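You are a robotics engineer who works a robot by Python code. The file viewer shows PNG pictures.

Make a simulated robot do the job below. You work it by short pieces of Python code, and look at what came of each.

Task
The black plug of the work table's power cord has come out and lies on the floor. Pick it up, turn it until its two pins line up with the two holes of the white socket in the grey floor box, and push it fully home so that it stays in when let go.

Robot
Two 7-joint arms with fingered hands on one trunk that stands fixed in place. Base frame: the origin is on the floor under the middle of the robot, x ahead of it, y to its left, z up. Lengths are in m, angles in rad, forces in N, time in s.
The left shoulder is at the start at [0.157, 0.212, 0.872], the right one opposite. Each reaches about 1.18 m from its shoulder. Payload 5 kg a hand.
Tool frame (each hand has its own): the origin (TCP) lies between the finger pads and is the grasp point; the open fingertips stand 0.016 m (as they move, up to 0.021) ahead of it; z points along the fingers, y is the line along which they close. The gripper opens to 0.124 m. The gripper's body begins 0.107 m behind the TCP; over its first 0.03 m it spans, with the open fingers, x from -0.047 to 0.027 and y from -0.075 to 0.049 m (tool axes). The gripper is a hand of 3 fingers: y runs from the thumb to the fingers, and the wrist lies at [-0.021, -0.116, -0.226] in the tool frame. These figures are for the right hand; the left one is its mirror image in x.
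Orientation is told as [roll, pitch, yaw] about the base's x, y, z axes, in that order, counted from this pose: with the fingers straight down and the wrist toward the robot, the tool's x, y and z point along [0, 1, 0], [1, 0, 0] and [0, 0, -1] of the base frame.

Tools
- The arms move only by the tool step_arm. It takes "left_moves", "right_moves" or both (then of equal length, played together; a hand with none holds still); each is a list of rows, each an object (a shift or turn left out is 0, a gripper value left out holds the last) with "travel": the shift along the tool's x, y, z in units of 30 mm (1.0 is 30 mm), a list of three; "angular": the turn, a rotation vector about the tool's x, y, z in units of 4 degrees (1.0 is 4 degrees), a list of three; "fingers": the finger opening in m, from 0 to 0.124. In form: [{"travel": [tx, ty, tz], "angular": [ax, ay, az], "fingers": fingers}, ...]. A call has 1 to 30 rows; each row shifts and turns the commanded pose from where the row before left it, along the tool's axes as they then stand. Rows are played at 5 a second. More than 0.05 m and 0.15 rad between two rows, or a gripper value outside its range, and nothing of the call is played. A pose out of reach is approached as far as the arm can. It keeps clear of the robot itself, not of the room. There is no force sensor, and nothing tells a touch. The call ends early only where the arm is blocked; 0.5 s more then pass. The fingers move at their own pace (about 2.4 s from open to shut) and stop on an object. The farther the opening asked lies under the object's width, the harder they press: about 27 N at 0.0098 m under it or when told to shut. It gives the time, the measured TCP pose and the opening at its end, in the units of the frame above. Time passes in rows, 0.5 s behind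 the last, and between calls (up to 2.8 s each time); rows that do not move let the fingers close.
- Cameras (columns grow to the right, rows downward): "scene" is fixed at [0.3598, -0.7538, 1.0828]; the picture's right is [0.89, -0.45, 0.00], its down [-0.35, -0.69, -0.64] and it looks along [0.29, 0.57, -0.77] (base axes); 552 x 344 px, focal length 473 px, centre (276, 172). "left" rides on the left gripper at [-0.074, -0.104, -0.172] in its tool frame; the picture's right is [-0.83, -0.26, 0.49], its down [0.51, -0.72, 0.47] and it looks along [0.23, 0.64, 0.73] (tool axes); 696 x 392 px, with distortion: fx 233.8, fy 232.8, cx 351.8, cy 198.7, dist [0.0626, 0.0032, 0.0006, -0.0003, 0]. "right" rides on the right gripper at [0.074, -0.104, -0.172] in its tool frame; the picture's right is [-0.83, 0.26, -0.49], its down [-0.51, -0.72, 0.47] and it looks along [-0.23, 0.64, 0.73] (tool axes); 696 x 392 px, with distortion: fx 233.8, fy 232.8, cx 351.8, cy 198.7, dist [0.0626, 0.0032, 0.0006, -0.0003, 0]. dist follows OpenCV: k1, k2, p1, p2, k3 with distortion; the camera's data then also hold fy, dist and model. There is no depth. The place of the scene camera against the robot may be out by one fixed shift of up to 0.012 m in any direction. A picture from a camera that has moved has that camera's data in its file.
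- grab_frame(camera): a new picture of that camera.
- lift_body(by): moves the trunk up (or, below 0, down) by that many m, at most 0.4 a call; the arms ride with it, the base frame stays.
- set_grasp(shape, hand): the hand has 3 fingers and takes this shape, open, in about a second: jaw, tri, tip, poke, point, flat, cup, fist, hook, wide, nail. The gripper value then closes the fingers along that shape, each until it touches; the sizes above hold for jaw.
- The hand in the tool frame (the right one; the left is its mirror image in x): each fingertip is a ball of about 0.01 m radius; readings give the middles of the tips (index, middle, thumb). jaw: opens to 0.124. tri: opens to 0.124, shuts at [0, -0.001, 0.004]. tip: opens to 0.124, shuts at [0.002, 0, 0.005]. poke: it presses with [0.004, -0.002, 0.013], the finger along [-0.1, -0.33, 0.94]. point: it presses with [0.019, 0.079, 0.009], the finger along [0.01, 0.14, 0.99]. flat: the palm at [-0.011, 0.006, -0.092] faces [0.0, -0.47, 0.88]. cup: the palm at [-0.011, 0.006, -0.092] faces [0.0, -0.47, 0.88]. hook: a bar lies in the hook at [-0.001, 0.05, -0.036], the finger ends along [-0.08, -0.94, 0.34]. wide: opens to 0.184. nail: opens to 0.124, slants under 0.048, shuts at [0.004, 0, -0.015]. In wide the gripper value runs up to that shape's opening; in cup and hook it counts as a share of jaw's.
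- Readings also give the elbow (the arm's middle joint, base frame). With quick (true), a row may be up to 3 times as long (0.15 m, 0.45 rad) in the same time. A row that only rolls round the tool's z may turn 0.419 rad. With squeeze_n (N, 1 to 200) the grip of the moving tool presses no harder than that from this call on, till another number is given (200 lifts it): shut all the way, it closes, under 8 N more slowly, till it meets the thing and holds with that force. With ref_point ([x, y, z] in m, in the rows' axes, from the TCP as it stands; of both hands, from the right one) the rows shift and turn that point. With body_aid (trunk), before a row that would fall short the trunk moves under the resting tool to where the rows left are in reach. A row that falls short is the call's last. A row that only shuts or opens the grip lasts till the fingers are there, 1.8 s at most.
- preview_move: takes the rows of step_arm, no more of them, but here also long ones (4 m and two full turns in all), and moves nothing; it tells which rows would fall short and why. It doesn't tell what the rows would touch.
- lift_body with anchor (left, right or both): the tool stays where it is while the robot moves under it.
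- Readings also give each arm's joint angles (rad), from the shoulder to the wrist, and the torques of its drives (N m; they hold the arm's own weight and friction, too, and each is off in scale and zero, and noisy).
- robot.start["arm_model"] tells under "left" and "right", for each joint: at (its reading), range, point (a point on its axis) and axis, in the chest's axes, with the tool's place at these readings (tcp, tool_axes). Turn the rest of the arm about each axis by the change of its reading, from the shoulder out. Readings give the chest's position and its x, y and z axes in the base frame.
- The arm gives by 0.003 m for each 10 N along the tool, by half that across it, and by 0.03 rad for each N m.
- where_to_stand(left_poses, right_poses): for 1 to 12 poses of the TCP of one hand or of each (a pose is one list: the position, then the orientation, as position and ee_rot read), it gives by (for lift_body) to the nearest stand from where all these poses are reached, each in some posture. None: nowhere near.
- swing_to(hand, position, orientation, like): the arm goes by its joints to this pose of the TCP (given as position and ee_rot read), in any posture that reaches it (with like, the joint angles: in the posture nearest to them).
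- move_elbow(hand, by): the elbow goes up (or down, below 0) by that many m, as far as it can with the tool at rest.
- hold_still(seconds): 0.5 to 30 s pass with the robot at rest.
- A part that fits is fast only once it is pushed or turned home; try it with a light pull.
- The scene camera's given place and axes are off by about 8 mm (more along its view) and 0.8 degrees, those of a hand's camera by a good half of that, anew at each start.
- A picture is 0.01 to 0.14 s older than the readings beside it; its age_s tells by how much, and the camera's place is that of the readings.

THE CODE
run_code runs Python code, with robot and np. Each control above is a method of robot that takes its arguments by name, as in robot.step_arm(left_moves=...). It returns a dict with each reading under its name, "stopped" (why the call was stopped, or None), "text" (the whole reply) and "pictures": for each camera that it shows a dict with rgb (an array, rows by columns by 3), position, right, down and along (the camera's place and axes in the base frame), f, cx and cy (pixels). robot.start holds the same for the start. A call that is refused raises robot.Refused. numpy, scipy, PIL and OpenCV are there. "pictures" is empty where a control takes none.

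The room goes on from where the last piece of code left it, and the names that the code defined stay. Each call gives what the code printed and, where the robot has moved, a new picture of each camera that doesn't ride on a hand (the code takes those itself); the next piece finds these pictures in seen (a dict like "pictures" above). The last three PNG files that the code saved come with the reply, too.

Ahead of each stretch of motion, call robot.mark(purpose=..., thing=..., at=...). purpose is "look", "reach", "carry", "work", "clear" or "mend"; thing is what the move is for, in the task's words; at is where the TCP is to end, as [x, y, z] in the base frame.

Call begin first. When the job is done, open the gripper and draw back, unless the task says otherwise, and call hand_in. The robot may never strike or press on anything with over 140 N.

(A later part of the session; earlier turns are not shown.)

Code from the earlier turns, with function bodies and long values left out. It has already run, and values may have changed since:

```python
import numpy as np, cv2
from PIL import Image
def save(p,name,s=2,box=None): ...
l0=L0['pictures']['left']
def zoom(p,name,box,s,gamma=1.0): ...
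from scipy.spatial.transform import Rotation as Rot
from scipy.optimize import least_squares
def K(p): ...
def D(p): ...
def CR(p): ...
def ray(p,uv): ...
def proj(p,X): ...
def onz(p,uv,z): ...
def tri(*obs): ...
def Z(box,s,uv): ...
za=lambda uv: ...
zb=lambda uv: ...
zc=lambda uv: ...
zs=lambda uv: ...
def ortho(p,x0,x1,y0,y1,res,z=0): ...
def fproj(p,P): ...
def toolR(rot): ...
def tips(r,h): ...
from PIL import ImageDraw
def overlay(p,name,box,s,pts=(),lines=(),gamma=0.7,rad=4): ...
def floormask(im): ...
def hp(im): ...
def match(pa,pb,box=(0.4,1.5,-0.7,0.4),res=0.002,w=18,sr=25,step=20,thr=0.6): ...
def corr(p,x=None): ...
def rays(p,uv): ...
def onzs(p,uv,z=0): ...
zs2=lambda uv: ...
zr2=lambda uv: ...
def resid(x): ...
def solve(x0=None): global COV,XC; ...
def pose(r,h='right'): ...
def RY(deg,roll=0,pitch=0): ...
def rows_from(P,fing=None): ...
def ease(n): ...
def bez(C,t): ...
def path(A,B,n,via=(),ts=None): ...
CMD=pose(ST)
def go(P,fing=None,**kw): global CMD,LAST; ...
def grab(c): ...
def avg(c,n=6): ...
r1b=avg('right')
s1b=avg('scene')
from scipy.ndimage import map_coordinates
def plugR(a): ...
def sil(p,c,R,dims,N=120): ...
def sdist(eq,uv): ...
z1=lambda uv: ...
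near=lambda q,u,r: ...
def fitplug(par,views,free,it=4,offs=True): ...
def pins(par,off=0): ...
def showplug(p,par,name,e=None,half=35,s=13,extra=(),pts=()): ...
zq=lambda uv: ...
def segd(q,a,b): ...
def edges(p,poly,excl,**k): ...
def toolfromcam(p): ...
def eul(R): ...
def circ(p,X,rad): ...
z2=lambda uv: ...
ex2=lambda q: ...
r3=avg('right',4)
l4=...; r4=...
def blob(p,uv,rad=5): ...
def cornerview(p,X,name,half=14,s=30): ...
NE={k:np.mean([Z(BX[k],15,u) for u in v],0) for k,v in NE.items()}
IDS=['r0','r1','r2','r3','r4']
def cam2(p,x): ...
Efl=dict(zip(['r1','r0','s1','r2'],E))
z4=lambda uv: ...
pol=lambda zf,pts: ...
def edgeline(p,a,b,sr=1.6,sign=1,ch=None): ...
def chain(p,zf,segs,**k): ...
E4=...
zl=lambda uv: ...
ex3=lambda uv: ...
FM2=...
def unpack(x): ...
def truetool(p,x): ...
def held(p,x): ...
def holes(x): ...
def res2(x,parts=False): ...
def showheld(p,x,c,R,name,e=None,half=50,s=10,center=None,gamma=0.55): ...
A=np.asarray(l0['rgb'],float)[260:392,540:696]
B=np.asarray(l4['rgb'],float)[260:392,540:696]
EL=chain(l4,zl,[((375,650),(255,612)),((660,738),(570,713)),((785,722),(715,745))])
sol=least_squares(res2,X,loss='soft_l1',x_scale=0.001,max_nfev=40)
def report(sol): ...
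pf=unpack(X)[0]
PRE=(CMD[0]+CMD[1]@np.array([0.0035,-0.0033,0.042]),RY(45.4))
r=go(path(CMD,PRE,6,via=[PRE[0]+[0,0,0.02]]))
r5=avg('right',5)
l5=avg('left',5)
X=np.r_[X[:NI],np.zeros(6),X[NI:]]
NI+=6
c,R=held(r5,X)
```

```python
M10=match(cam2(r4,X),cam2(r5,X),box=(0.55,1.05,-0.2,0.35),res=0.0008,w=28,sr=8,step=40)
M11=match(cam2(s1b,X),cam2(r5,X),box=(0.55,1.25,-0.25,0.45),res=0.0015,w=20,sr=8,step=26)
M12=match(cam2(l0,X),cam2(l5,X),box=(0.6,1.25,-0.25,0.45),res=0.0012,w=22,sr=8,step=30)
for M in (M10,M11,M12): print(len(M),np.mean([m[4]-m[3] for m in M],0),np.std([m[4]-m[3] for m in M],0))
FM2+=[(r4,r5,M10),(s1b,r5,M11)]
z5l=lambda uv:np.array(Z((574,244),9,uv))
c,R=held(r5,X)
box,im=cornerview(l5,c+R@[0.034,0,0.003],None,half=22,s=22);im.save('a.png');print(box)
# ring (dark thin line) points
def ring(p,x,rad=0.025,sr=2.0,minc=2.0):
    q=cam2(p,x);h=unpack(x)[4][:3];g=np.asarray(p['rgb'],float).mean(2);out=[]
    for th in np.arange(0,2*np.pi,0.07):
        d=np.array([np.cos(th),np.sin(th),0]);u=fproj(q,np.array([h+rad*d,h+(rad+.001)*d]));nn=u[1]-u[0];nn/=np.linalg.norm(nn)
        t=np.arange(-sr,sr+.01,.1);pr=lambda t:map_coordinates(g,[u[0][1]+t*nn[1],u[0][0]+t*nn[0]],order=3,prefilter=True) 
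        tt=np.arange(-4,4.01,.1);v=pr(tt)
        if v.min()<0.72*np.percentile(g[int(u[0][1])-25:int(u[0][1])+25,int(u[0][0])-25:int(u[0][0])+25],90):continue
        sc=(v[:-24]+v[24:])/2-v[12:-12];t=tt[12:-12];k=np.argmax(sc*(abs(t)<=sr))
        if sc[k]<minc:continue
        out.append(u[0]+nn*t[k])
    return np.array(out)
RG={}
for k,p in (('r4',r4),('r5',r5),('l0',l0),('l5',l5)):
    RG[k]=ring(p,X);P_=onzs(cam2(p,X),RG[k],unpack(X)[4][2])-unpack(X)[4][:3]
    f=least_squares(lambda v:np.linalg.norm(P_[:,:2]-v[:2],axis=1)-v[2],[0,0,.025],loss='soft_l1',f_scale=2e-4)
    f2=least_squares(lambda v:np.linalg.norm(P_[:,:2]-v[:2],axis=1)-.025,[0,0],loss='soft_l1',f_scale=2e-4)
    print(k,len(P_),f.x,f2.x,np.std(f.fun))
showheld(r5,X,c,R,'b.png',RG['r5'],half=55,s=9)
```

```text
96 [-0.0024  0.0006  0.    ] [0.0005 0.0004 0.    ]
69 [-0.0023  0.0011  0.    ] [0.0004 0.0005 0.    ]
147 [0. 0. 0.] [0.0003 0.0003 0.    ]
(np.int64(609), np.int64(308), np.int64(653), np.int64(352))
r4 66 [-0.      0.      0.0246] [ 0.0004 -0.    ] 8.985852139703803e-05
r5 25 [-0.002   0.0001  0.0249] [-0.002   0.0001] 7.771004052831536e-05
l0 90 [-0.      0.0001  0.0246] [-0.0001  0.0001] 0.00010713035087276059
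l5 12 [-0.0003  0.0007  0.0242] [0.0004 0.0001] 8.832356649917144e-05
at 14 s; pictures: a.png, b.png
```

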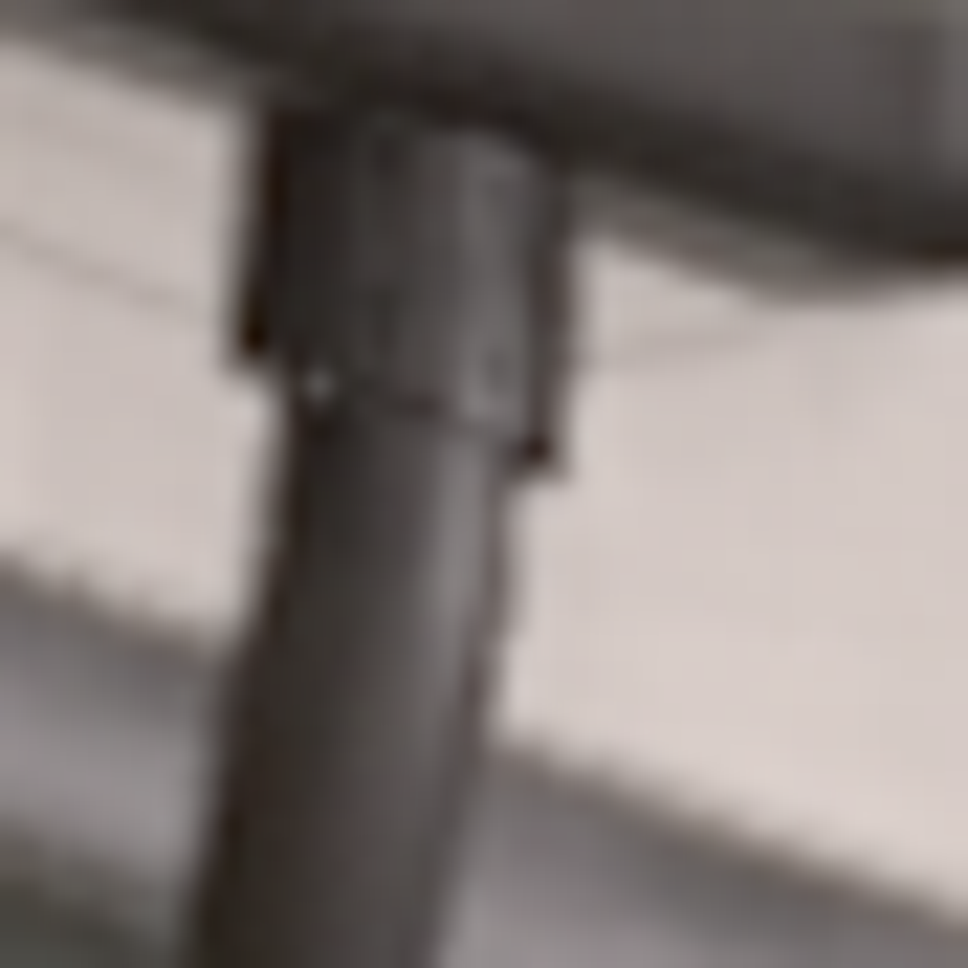

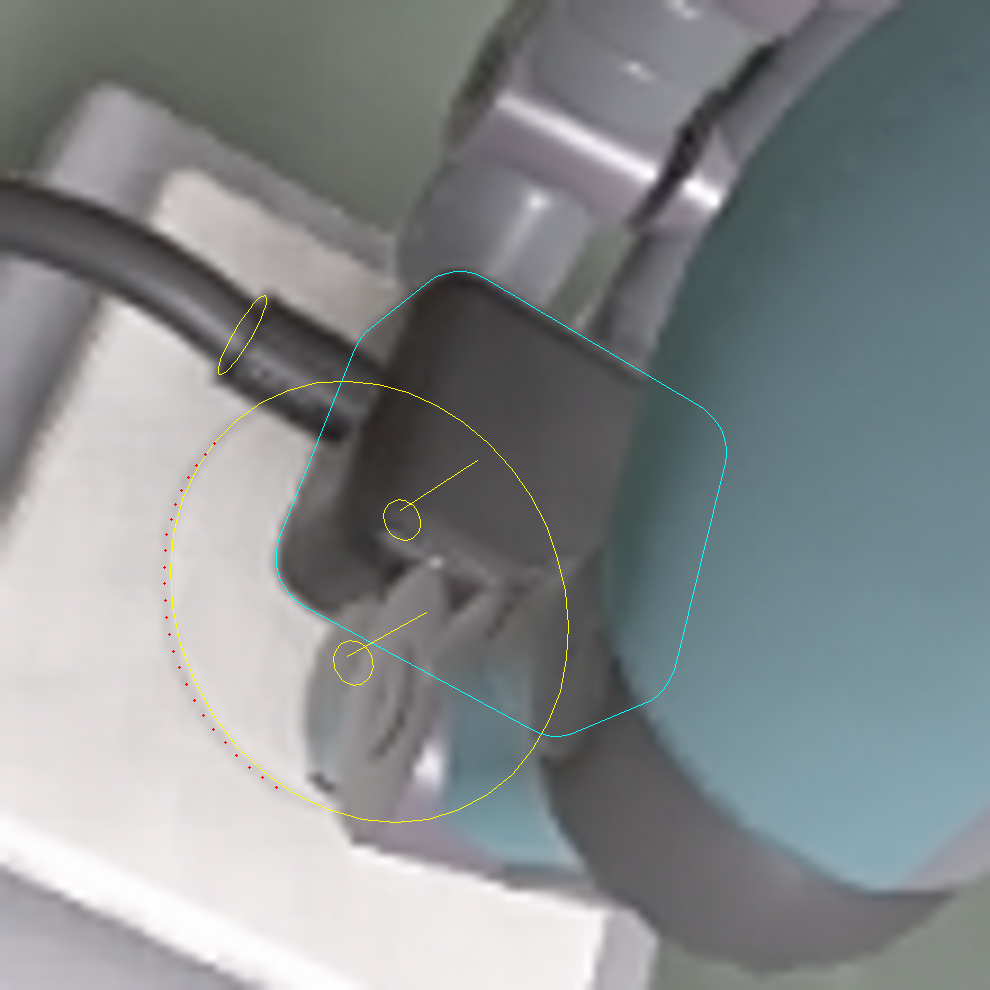

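```python
NE['l5']=np.mean([Z((609,308),22,(226,368)),Z((609,308),22,(565,482))],0)
EL5=chain(l5,z5l,[((400,618),(300,582)),((630,692),(560,668)),((730,688),(665,697))],sr=2.2)
res_old=res2
def res2(x,parts=False):
    r=res_old(x,True);pf,ph,dm,nk,h=unpack(x);nkp=np.array([nk[0],0,nk[1]])
    c,R=held(r5,x);q=cam2(l5,x)
    r['el5']=sdist(sil(q,c,R,dm)[1],EL5)/0.6; r['nl5']=(fproj(q,c+R@nkp)[0]-NE['l5'])/0.5
    for k,p in (('r4',r4),('r5',r5),('l0',l0)):
        P_=onzs(cam2(p,x),RG[k],h[2])-h[:3]; r['ring'+k]=(np.linalg.norm(P_[:,:2],axis=1)-0.0246)/0.0003
    r['roll']=np.array([Rot.from_matrix(held(r3,x)[1]).as_euler('ZYX')[2]/0.008])
    r['prior'][18:]*=0.7
    return r if parts else np.concatenate(list(r.values()))
sol=least_squares(res2,X,loss='soft_l1',x_scale=0.001,max_nfev=40)
X=report(sol)
def off(x,p):
    c,R=held(p,x);return truetool(p,x)[1].T@(unpack(x)[4][:3]-(c+R@[0,0,-0.031]))
CV=np.linalg.inv(sol.jac.T@sol.jac);J=np.array([(off(X+1e-5*e,r5)-off(X,r5))/1e-5 for e in np.eye(len(X))]).T
c,R=held(r5,X);print('r5 off',off(X,r5),np.sqrt(np.diag(J@CV@J.T)),np.degrees(Rot.from_matrix(R).as_euler('ZYX')),truetool(r5,X)[0],CMD[0])
showheld(l5,X,c,R,'a.png',EL5,half=55,s=9);showheld(r5,X,c,R,'b.png',RG['r5'],half=55,s=9)
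```

```text
[[-0.0054  0.0065  0.0126 -0.0128  0.0224  0.0013]
 [ 0.0025  0.0032 -0.0071  0.0062  0.0053  0.0065]
 [ 0.0016  0.0032  0.0009 -0.0086  0.0057 -0.0025]
 [ 0.      0.0004  0.0002 -0.0002  0.0004 -0.0006]
 [-0.0007  0.0001 -0.      0.0009  0.0004 -0.    ]
 [ 0.0004 -0.0001 -0.0004  0.0009 -0.002   0.001 ]
 [ 0.0002  0.0003  0.     -0.0005 -0.0005 -0.0001]
 [-0.0005  0.0002 -0.0002  0.0015 -0.0021  0.0009]
 [ 0.0015 -0.0002  0.0004 -0.002  -0.0004 -0.0012]]
[ 0.86   -0.2765  0.0315  0.5197 -0.0098 -0.0008] +- [0.0005 0.0005 0.0002 0.0056 0.0108 0.0039]
[-0.0039 -0.0007  0.0057 -0.0199 -0.0025 -0.0064] +- [0.0005 0.0005 0.0004 0.0056 0.0142 0.008 ]
[0.0391 0.0346 0.024  0.0055] +- [0.0002 0.0002 0.0003 0.0003]
[0.0339 0.0028] +- [0.0002 0.0004]
[ 0.7226 -0.0145  0.0307  0.7828  0.019 ] +- [0.0007 0.0005 0.0002 0.0079 0.0001]
floor 1494 0.69 
tips 8 0.86 [-0.1258 -1.3712 -0.2752 -0.7703 -0.5176 -1.6778  0.2681 -0.4948]
tipsR 4 0.25 [0.2431 0.2106 0.3036 0.247 ]
holes 12 0.54 [-0.8411 -0.1428 -0.535   0.1152 -0.0172 -0.2985 -0.2594  0.1393 -0.8857 -0.126  -1.181  -0.3156]
er1 82 0.41 
nr1 2 0.58 [0.0045 0.8162]
er0 71 0.86 
nr0 2 0.89 [-0.2382  1.2387]
es1 49 0.68 
er2 56 0.32 
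nr2 2 0.09 [0.0445 0.1145]
er3 28 0.58 
nr3 2 0.32 [ 0.4306 -0.1369]
er4 39 0.6 
nr4 2 0.92 [-0.7916 -1.0257]
el4 31 0.2 
nl4 2 0.56 [0.7908 0.0695]
same 6 0.5 [-0.5656  0.6611  0.2845 -0.2128  0.2304 -0.7448]
level 3 0.23 [-0.1946 -0.3278 -0.0868]
prior 54 0.8 
el5 29 0.2 
nl5 2 0.61 [0.8642 0.019 ]
ringr4 66 0.31 
ringr5 25 0.4 
ringl0 90 0.36 
roll 1 0.37 [-0.3737]
plug [ 0.7273 -0.0148  0.1077] [133.8787  -0.0281  -0.2765] holes [ 0.7226 -0.0145  0.0307] 44.8491720798249
tip->hole in tool [ 0.0037 -0.0033  0.046 ] [0.0004 0.0003 0.0003]
r5 off [-0.0003  0.0008  0.0043] [0.0004 0.0003 0.0003] [134.2181  -0.1489  -0.2567] [ 0.7194 -0.0118  0.0717] [ 0.7177 -0.0117  0.073 ]
at 14 s; pictures: a.png, b.png
```

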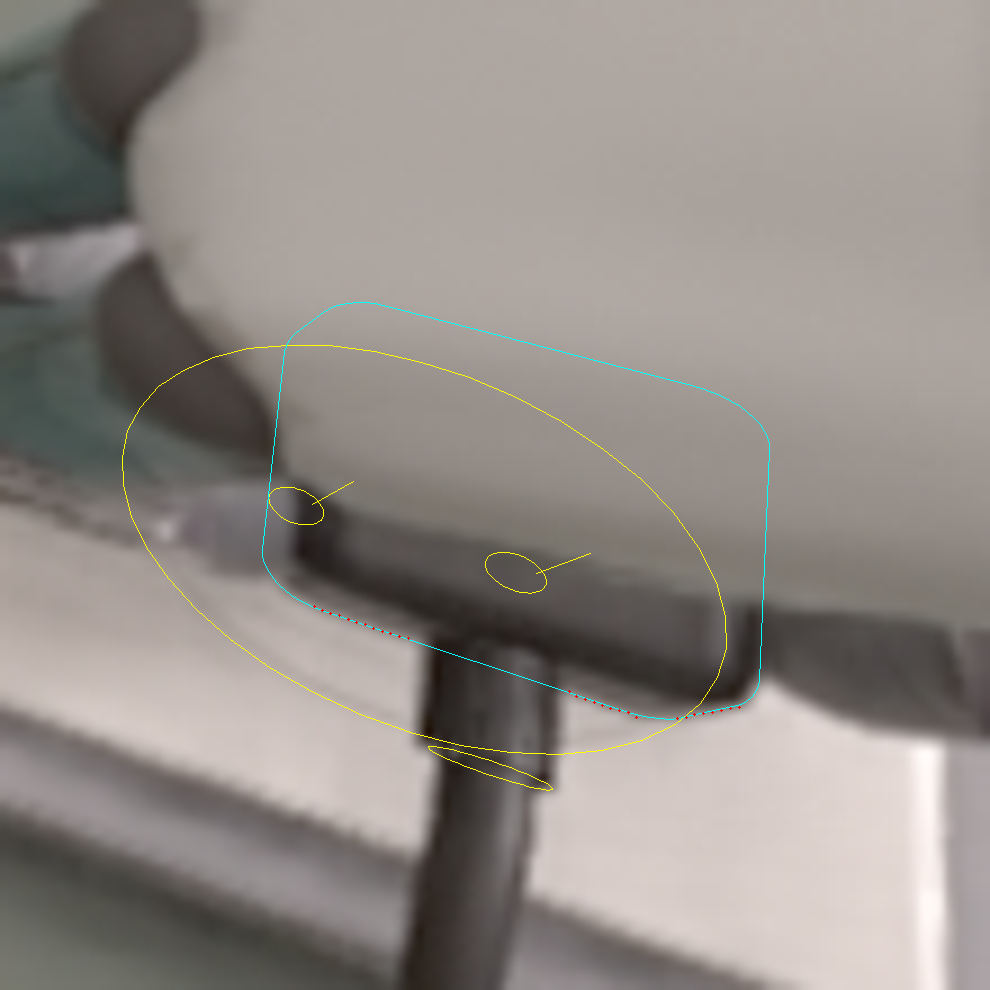

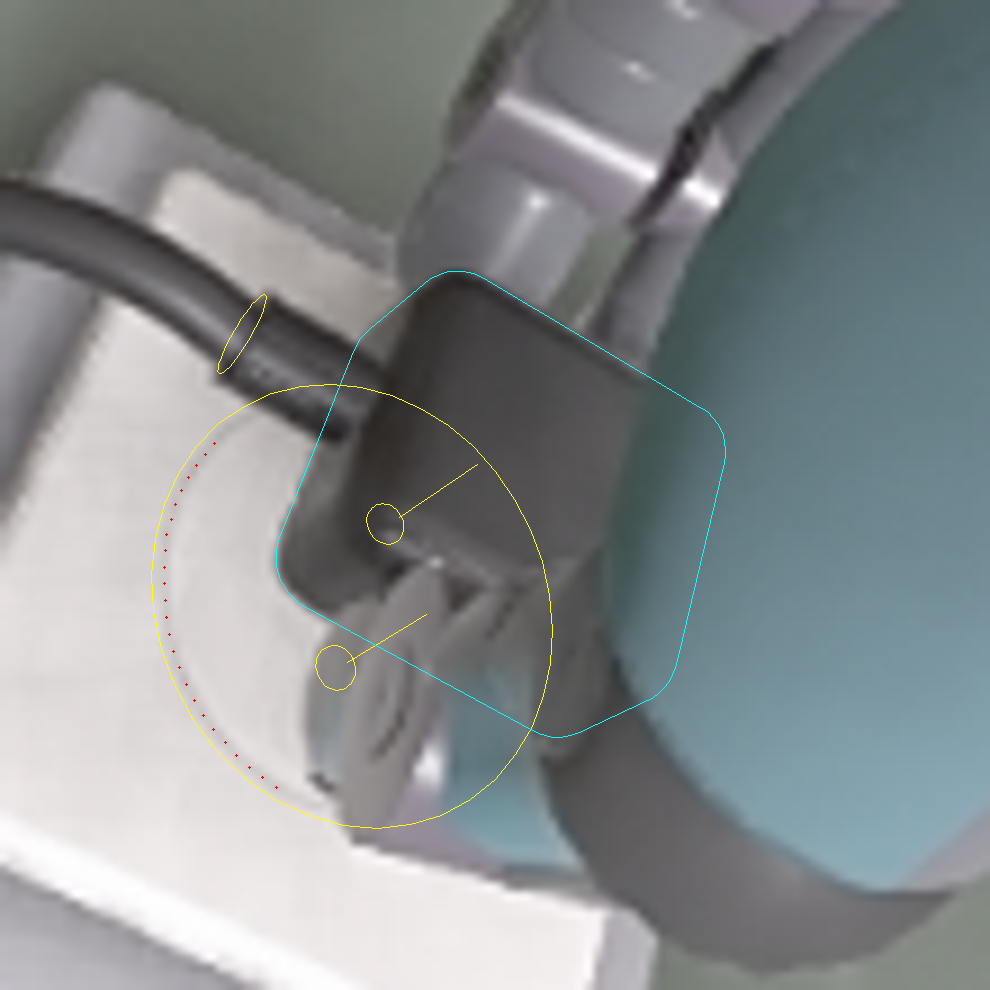

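```python
A1=(CMD[0]+CMD[1]@np.array([-0.0003,0.0008,0.002]),RY(45.9))
P=[CMD,A1]+[(A1[0]+[0,0,-d],A1[1]) for d in (0.0025,0.005,0.0075,0.0105)]
robot.mark(purpose='work',thing='black plug into the white socket',at=P[-1][0].tolist())
r=go(P); RD6=r
def locate(p,name):
    # pose of this right-camera picture from the floor and the ring
    global X,NI
    p['id']=name;IDS.append(name);X=np.r_[X[:NI],np.zeros(6),X[NI:]];NI+=6
    M=match(cam2(r5,X),cam2(p,X),box=(0.5,1.05,-0.2,0.35),res=0.0008,w=28,sr=8,step=30)
    rg=ring(p,X,rad=0.0246,sr=2.6);h=unpack(X)[4];Pa=onzs(cam2(r5,X),[m[0] for m in M])
    def f(n):
        x=X.copy();x[NI-6:NI]=n;q=cam2(p,x)
        r=[(fproj(q,Pa)-[m[1] for m in M]).ravel()/0.2,n/([.001]*3+[.0015]*3)]
        if len(rg):r.append((np.linalg.norm((onzs(q,rg,h[2])-h[:3])[:,:2],axis=1)-0.0246)/0.0003)
        return np.concatenate(r)
    s=least_squares(f,np.zeros(6),loss='soft_l1',x_scale=0.001);X[NI-6:NI]=s.x
    print(name,len(M),len(rg),'n',s.x,'tool',truetool(p,X)[0],eul(truetool(p,X)[1]),'off',off(X,p))
r6=avg('right',4); l6=avg('left',4); locate(r6,'r6')
c,R=held(r6,X);showheld(l6,X,c,R,'a.png',half=55,s=9);showheld(r6,X,c,R,'b.png',half=55,s=9)
```

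```text
stopped None t 15.7 pos [ 0.7197 -0.0096  0.061 ] err [0.0012 0.0017 0.0005] rot [ 0.0573  0.1146 45.7793] rerr [-0.0423  0.1209 -0.1207] w 0.0288
 tips [[0.0082, 0.0239, 0.0051], [-0.0163, 0.0241, 0.0051], [0.0002, -0.0262, 0.0032]] q [1.218, 0.419, -1.052, 1.306, 0.623, -0.578, -0.037] tau [26.61, 4.04, 8.94, 9.88, -0.26, 0.88, 0.11] chest [0.143, -0.0007, 0.8872]
r6 187 15 n [ 0.0005 -0.0001  0.0002  0.0007  0.0006 -0.0012] tool [ 0.7204 -0.0109  0.0613] [-0.0235  0.0643 45.8067] off [-0.0002 -0.0005 -0.0061]
at 16 s; pictures: scene, a.png, b.png
```

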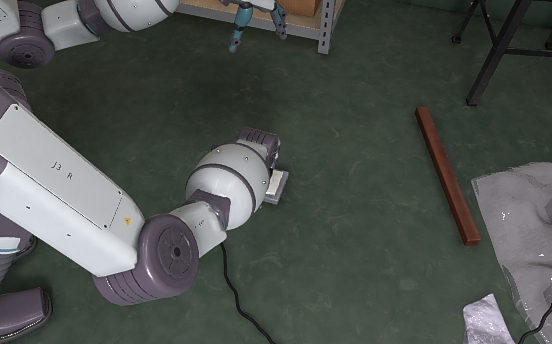

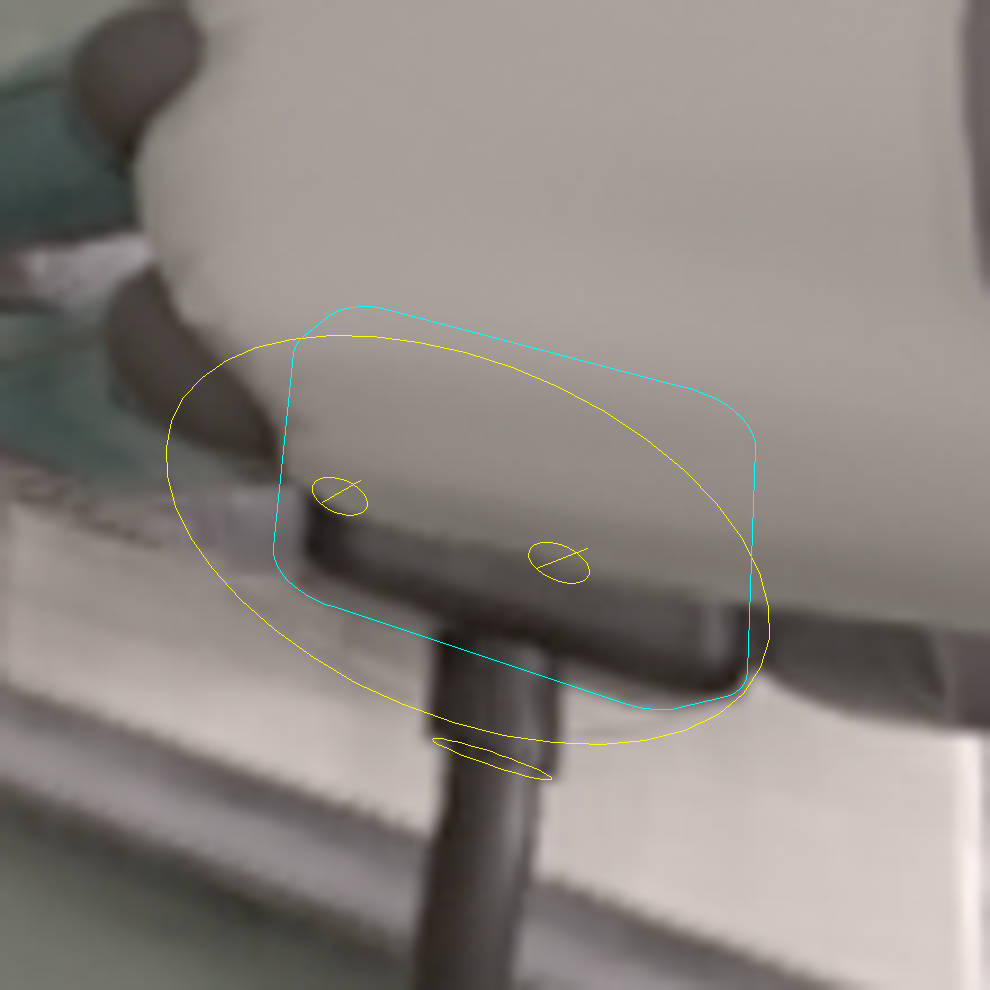

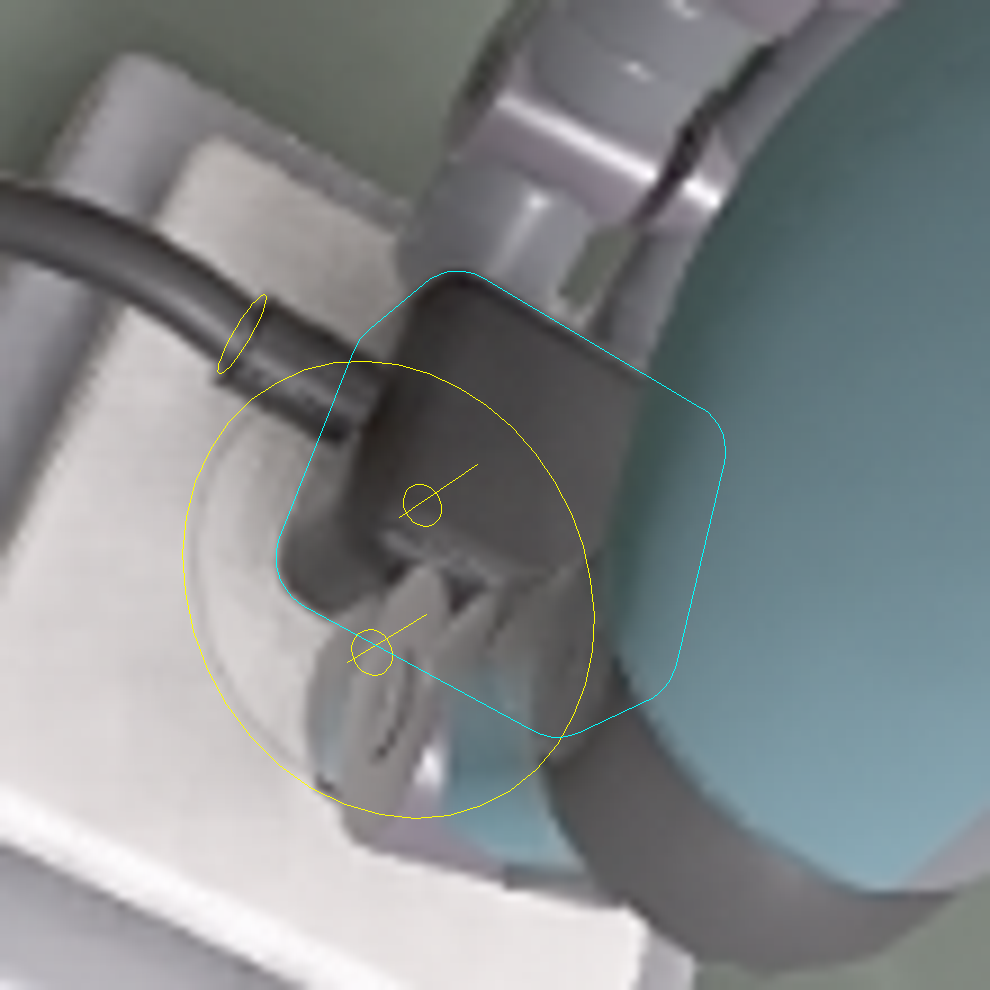

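```python
P=[CMD]+[(CMD[0]+[0,0,-d],CMD[1]) for d in (0.003,0.0065,0.010,0.013,0.016,0.018,0.020)]
robot.mark(purpose='work',thing='black plug into the white socket',at=[0.7204,-0.0109,0.0484])
r=go(P); RD7=r
r7=avg('right',4); l7=avg('left',4); locate(r7,'r7')
c,R=held(r7,X);print(c);showheld(l7,X,c,R,'a.png',half=55,s=9);showheld(r7,X,c,R,'b.png',half=55,s=9)
```

```text
stopped None t 17.5 pos [ 0.7204 -0.0105  0.047 ] err [0.0019 0.0008 0.0065] rot [ 0.0573  0.     45.7793] rerr [ 0.0399  0.0411 -0.1207] w 0.0297
 tips [[0.0089, 0.0229, 0.0042], [-0.0155, 0.0232, 0.0034], [-0.001, -0.027, 0.0028]] q [1.222, 0.401, -1.061, 1.257, 0.639, -0.545, -0.059] tau [20.47, 4.48, 5.55, 5.41, -0.59, 0.0, -0.04] chest [0.1404, 0.0003, 0.888]
r7 174 0 n [ 0.0001  0.0005 -0.0006  0.0013 -0.0005  0.    ] tool [ 0.7217 -0.0104  0.047 ] [-0.0372 -0.0323 45.7348] off [ 0.0004 -0.0018 -0.0205]
[ 0.724  -0.0136  0.0412]
at 17 s; pictures: scene, a.png, b.png
```

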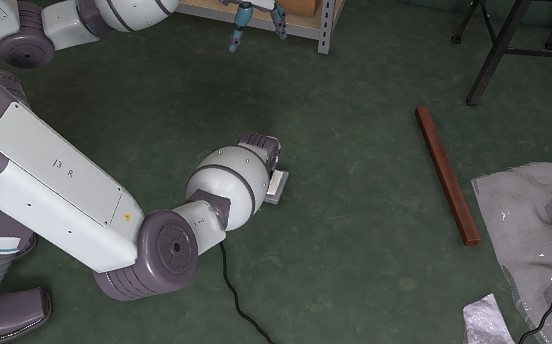

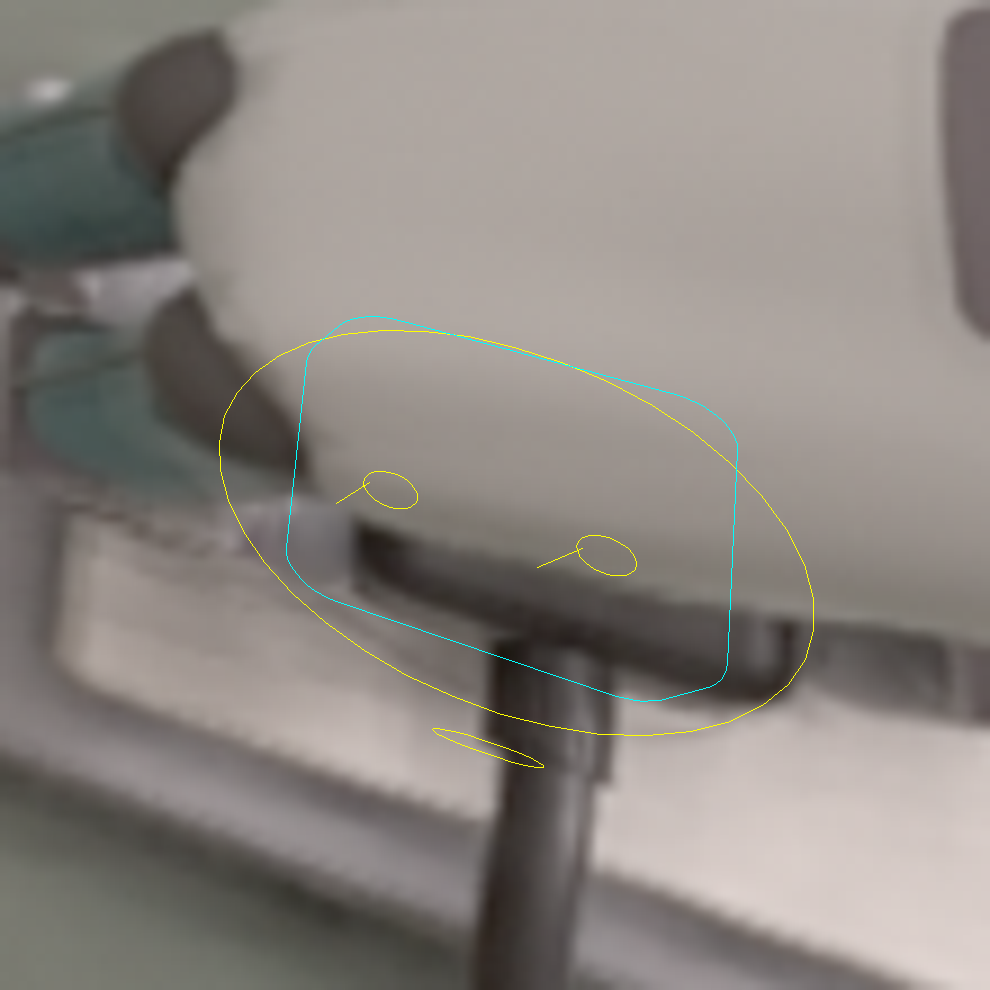

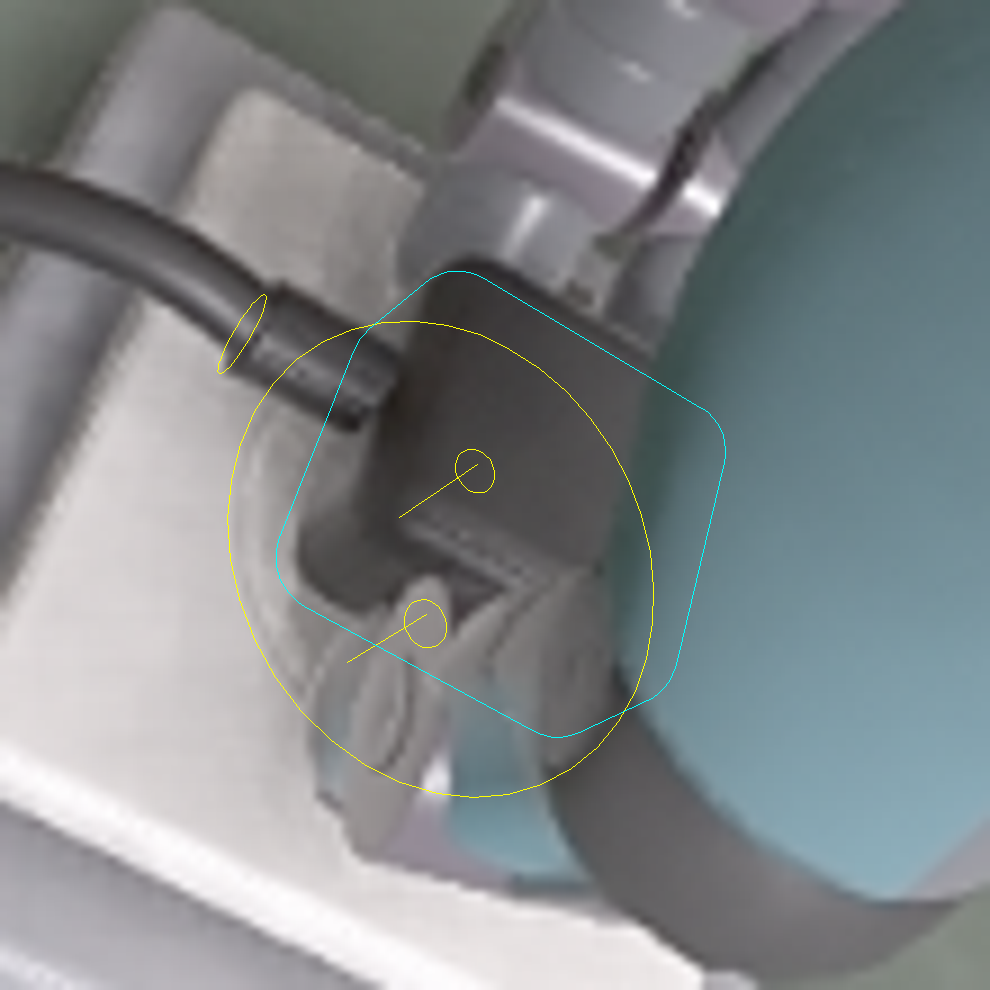

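```python
def panels(ps,Xs,name,half=18,s=18):
    ims=[];bx=[]
    for p,Xp in zip(ps,Xs):
        q=cam2(p,X);cc=fproj(q,Xp)[0].astype(int);box=(cc[0]-half,cc[1]-half,cc[0]+half,cc[1]+half)
        ims.append(np.array(overlay(q,None,box,s,gamma=0.55)));bx.append(box)
    Image.fromarray(np.hstack(ims)).save(name);return bx
hc=unpack(X)[4][:3];Rh=plugR([unpack(X)[4][3]+np.pi/2,0,0]);home=hc+[0,0,0.012]
bx=panels([r7,l7],[home+Rh@[0.034,0,0.006]]*2,'a.png');print(bx)
showheld(r7,X,home,Rh,'b.png',half=55,s=9);showheld(l7,X,home,Rh,'c.png',half=55,s=9)
M=match(cam2(l0,X),cam2(l7,X),box=(0.6,1.25,-0.25,0.45),res=0.0012,w=22,sr=8,step=30)
print(len(M),np.mean([m[4]-m[3] for m in M],0),np.std([m[4]-m[3] for m in M],0))
```

```text
[(np.int64(306), np.int64(210), np.int64(342), np.int64(246)), (np.int64(598), np.int64(308), np.int64(634), np.int64(344))]
142 [-0.002  -0.0024  0.    ] [0.0004 0.0004 0.    ]
at 17 s; pictures: a.png, b.png, c.png
```

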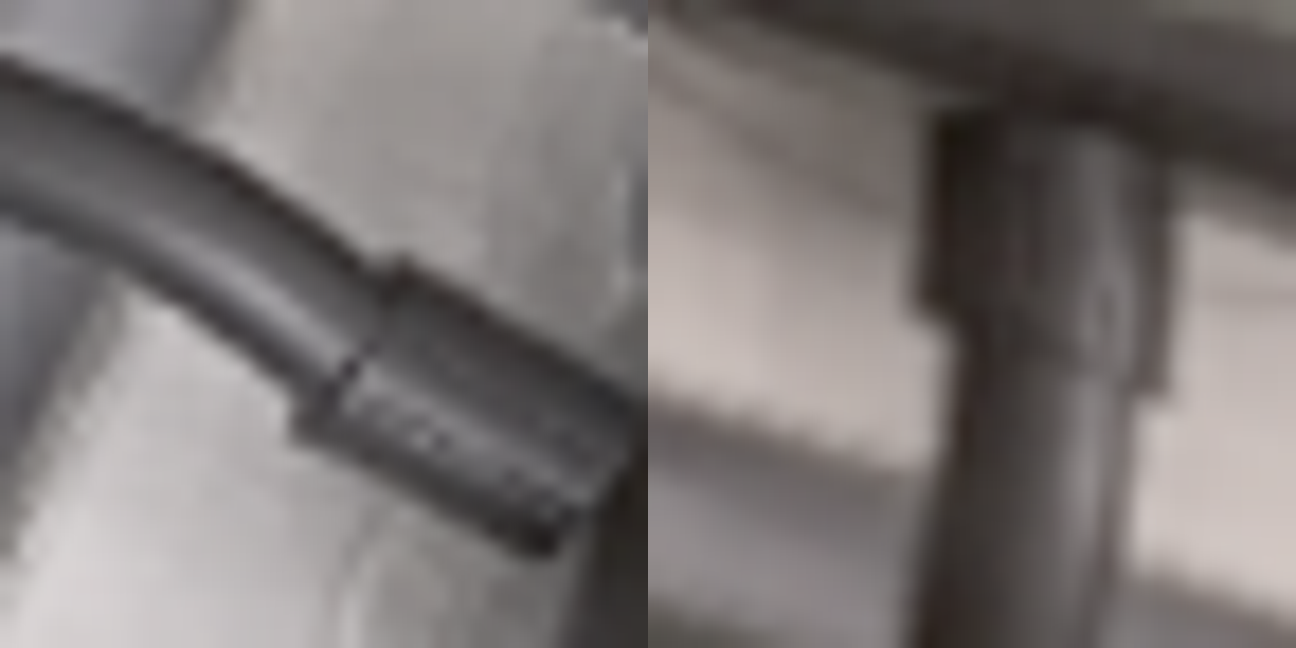

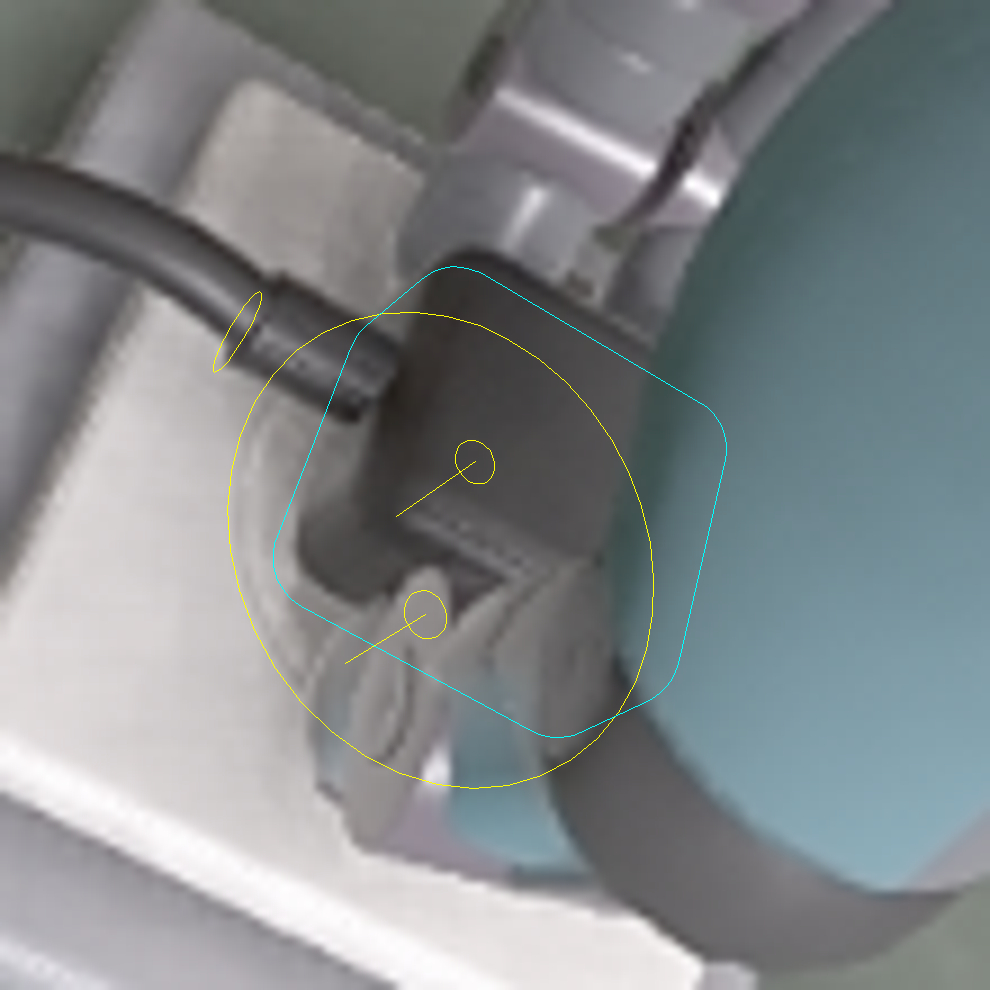

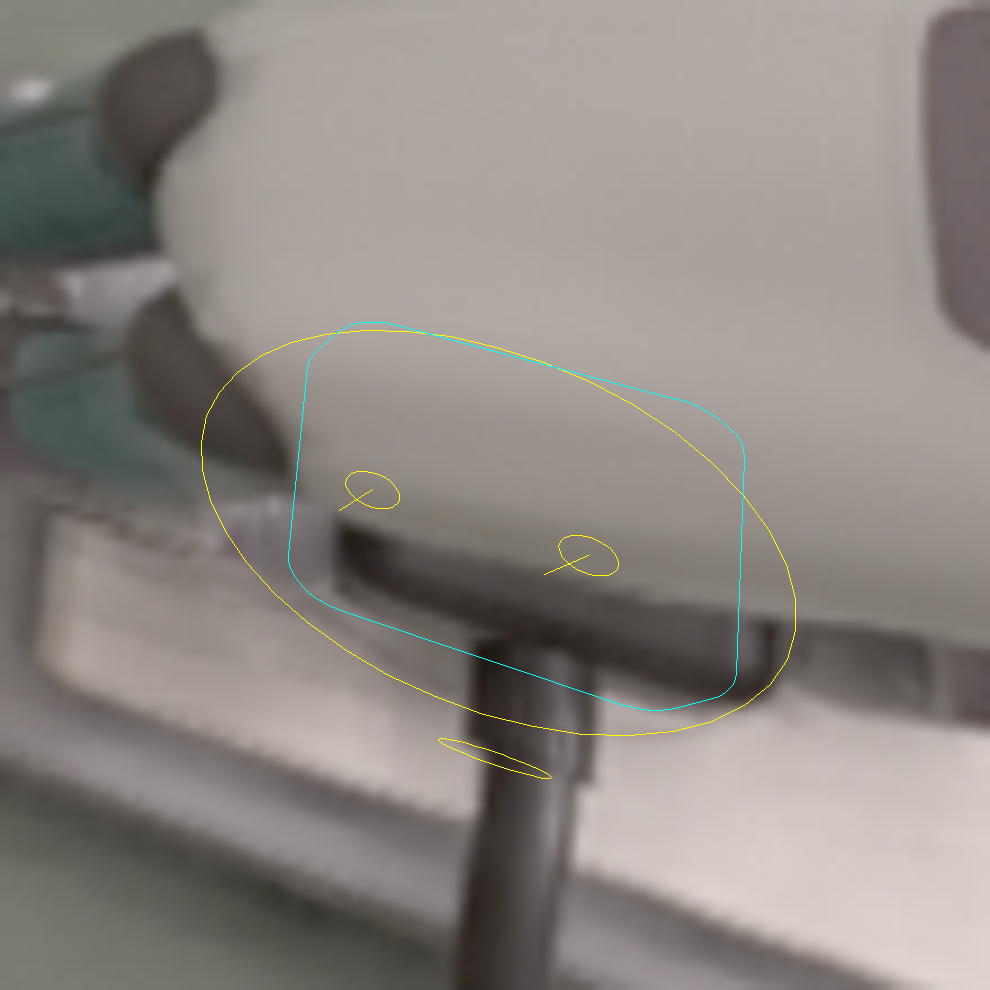

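```python
def reloc(p,refs,box=(0.5,1.15,-0.3,0.4),res=0.001):
    q0=corr(p,X[:18]);obs=[]
    def cam(n):
        q=dict(q0);q['position']=q0['position']+n[:3];q['right'],q['down'],q['along']=(Rot.from_rotvec(n[3:]).as_matrix()@CR(q0)).T;return q
    for ref in refs:
        a=cam2(ref,X);M=match(a,q0,box=box,res=res,w=24,sr=9,step=24)
        if M: obs.append((onzs(a,[m[0] for m in M]),np.array([m[1] for m in M])))
    f=lambda n:np.concatenate([(fproj(cam(n),P_)-uv).ravel()/0.2 for P_,uv in obs]+[n/([.002]*3+[.003]*3)])
    s=least_squares(f,np.zeros(6),loss='soft_l1',x_scale=0.001)
    print('reloc',[len(o[0]) for o in obs],s.x,round(float(np.median(abs(s.fun))),2));return cam(s.x)
q7=reloc(r7,[r4,r5]);ql7=reloc(l7,[l0])
n7=np.mean([Z(bx[0],18,(402,255)),Z(bx[0],18,(288,437))],0);nl7=np.mean([Z(bx[1],18,(910-648,312)),Z(bx[1],18,(1172-648,403))],0)
Xn,e=tri((q7,n7),(ql7,nl7));print('neck in home frame',Rh.T@(Xn-home),'model',unpack(X)[3],e)
nk=unpack(X)[3]
for q,u in ((q7,n7),(ql7,nl7)):
    s=least_squares(lambda z:fproj(q,home+Rh@[nk[0],0,nk[1]+z[0]])[0]-u,[0.0],x_scale=.001);print('gap',s.x,s.fun)
```

```text
reloc [212, 219] [ 0.      0.0002 -0.0006  0.0014 -0.0004 -0.0001] 0.38
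reloc [266] [ 0.0013  0.0017  0.0003  0.0008 -0.0008  0.0008] 0.41
neck in home frame [ 0.0338 -0.0004  0.0059] model [0.0339 0.0028] [0. 0.]
gap [0.0038] [-0.0343 -0.0365]
gap [0.0014] [0.1006 0.4203]
at 17 s; pictures: none, as the robot has not moved
```

```python
Rr=CMD[1]; x0_,y0_=CMD[0][:2]
P=[CMD]+[(np.array(p),Rr) for p in ([x0_,y0_,0.045],[x0_,y0_,0.048],[x0_,y0_,0.049],[x0_,y0_,0.052],[0.7184,-0.012,0.062],[0.7182,-0.0126,0.074],[0.718,-0.013,0.081],[0.718,-0.013,0.082],[0.718,-0.013,0.082])]
F=[0.046,0.046,0.046,0.046,0.046,0.046,0.046,0.03,0.0]
robot.mark(purpose='work',thing='black plug: fingertips onto its top to press it home',at=P[-1][0].tolist())
r=go(P,F); RD8=r
r8=avg('right',4); l8=avg('left',4); locate(r8,'r8')
bx=panels([r8,l8],[home+Rh@[0.034,0,0.006]]*2,'a.png');print(bx)
showheld(r8,X,home,Rh,'b.png',half=55,s=9);showheld(l8,X,home,Rh,'c.png',half=55,s=9)
tp,tR=truetool(r8,X);print((tp+np.array(r['right_fingertips'])@tR.T-home)@Rh)
```

```text
stopped None t 21.8 pos [ 0.7195 -0.0133  0.0806] err [ 0.0015 -0.0003 -0.0014] rot [ 0.1719  0.0573 45.9512] rerr [0.0784 0.1633 0.0511] w 0.0001
 tips [[0.0078, 0.0084, 0.0049], [-0.0156, 0.0048, 0.0051], [-0.0004, -0.007, 0.0047]] q [1.215, 0.44, -1.037, 1.363, 0.616, -0.618, -0.024] tau [26.72, 4.7, 10.2, 12.69, 0.02, 1.01, 0.13] chest [0.1428, 0.0007, 0.887]
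r8 190 14 n [-0.0012 -0.0005  0.0001 -0.0004  0.001   0.0009] tool [ 0.7204 -0.0134  0.0803] [-0.0001  0.0827 45.8562] off [0.0016 0.0013 0.0129]
[(np.int64(292), np.int64(220), np.int64(328), np.int64(256)), (np.int64(599), np.int64(310), np.int64(635), np.int64(346))]
[[ 0.0102 -0.0075  0.0327]
 [-0.0132 -0.0043  0.0325]
 [ 0.0017  0.0078  0.0329]]
at 22 s; pictures: scene, a.png, b.png, c.png
```

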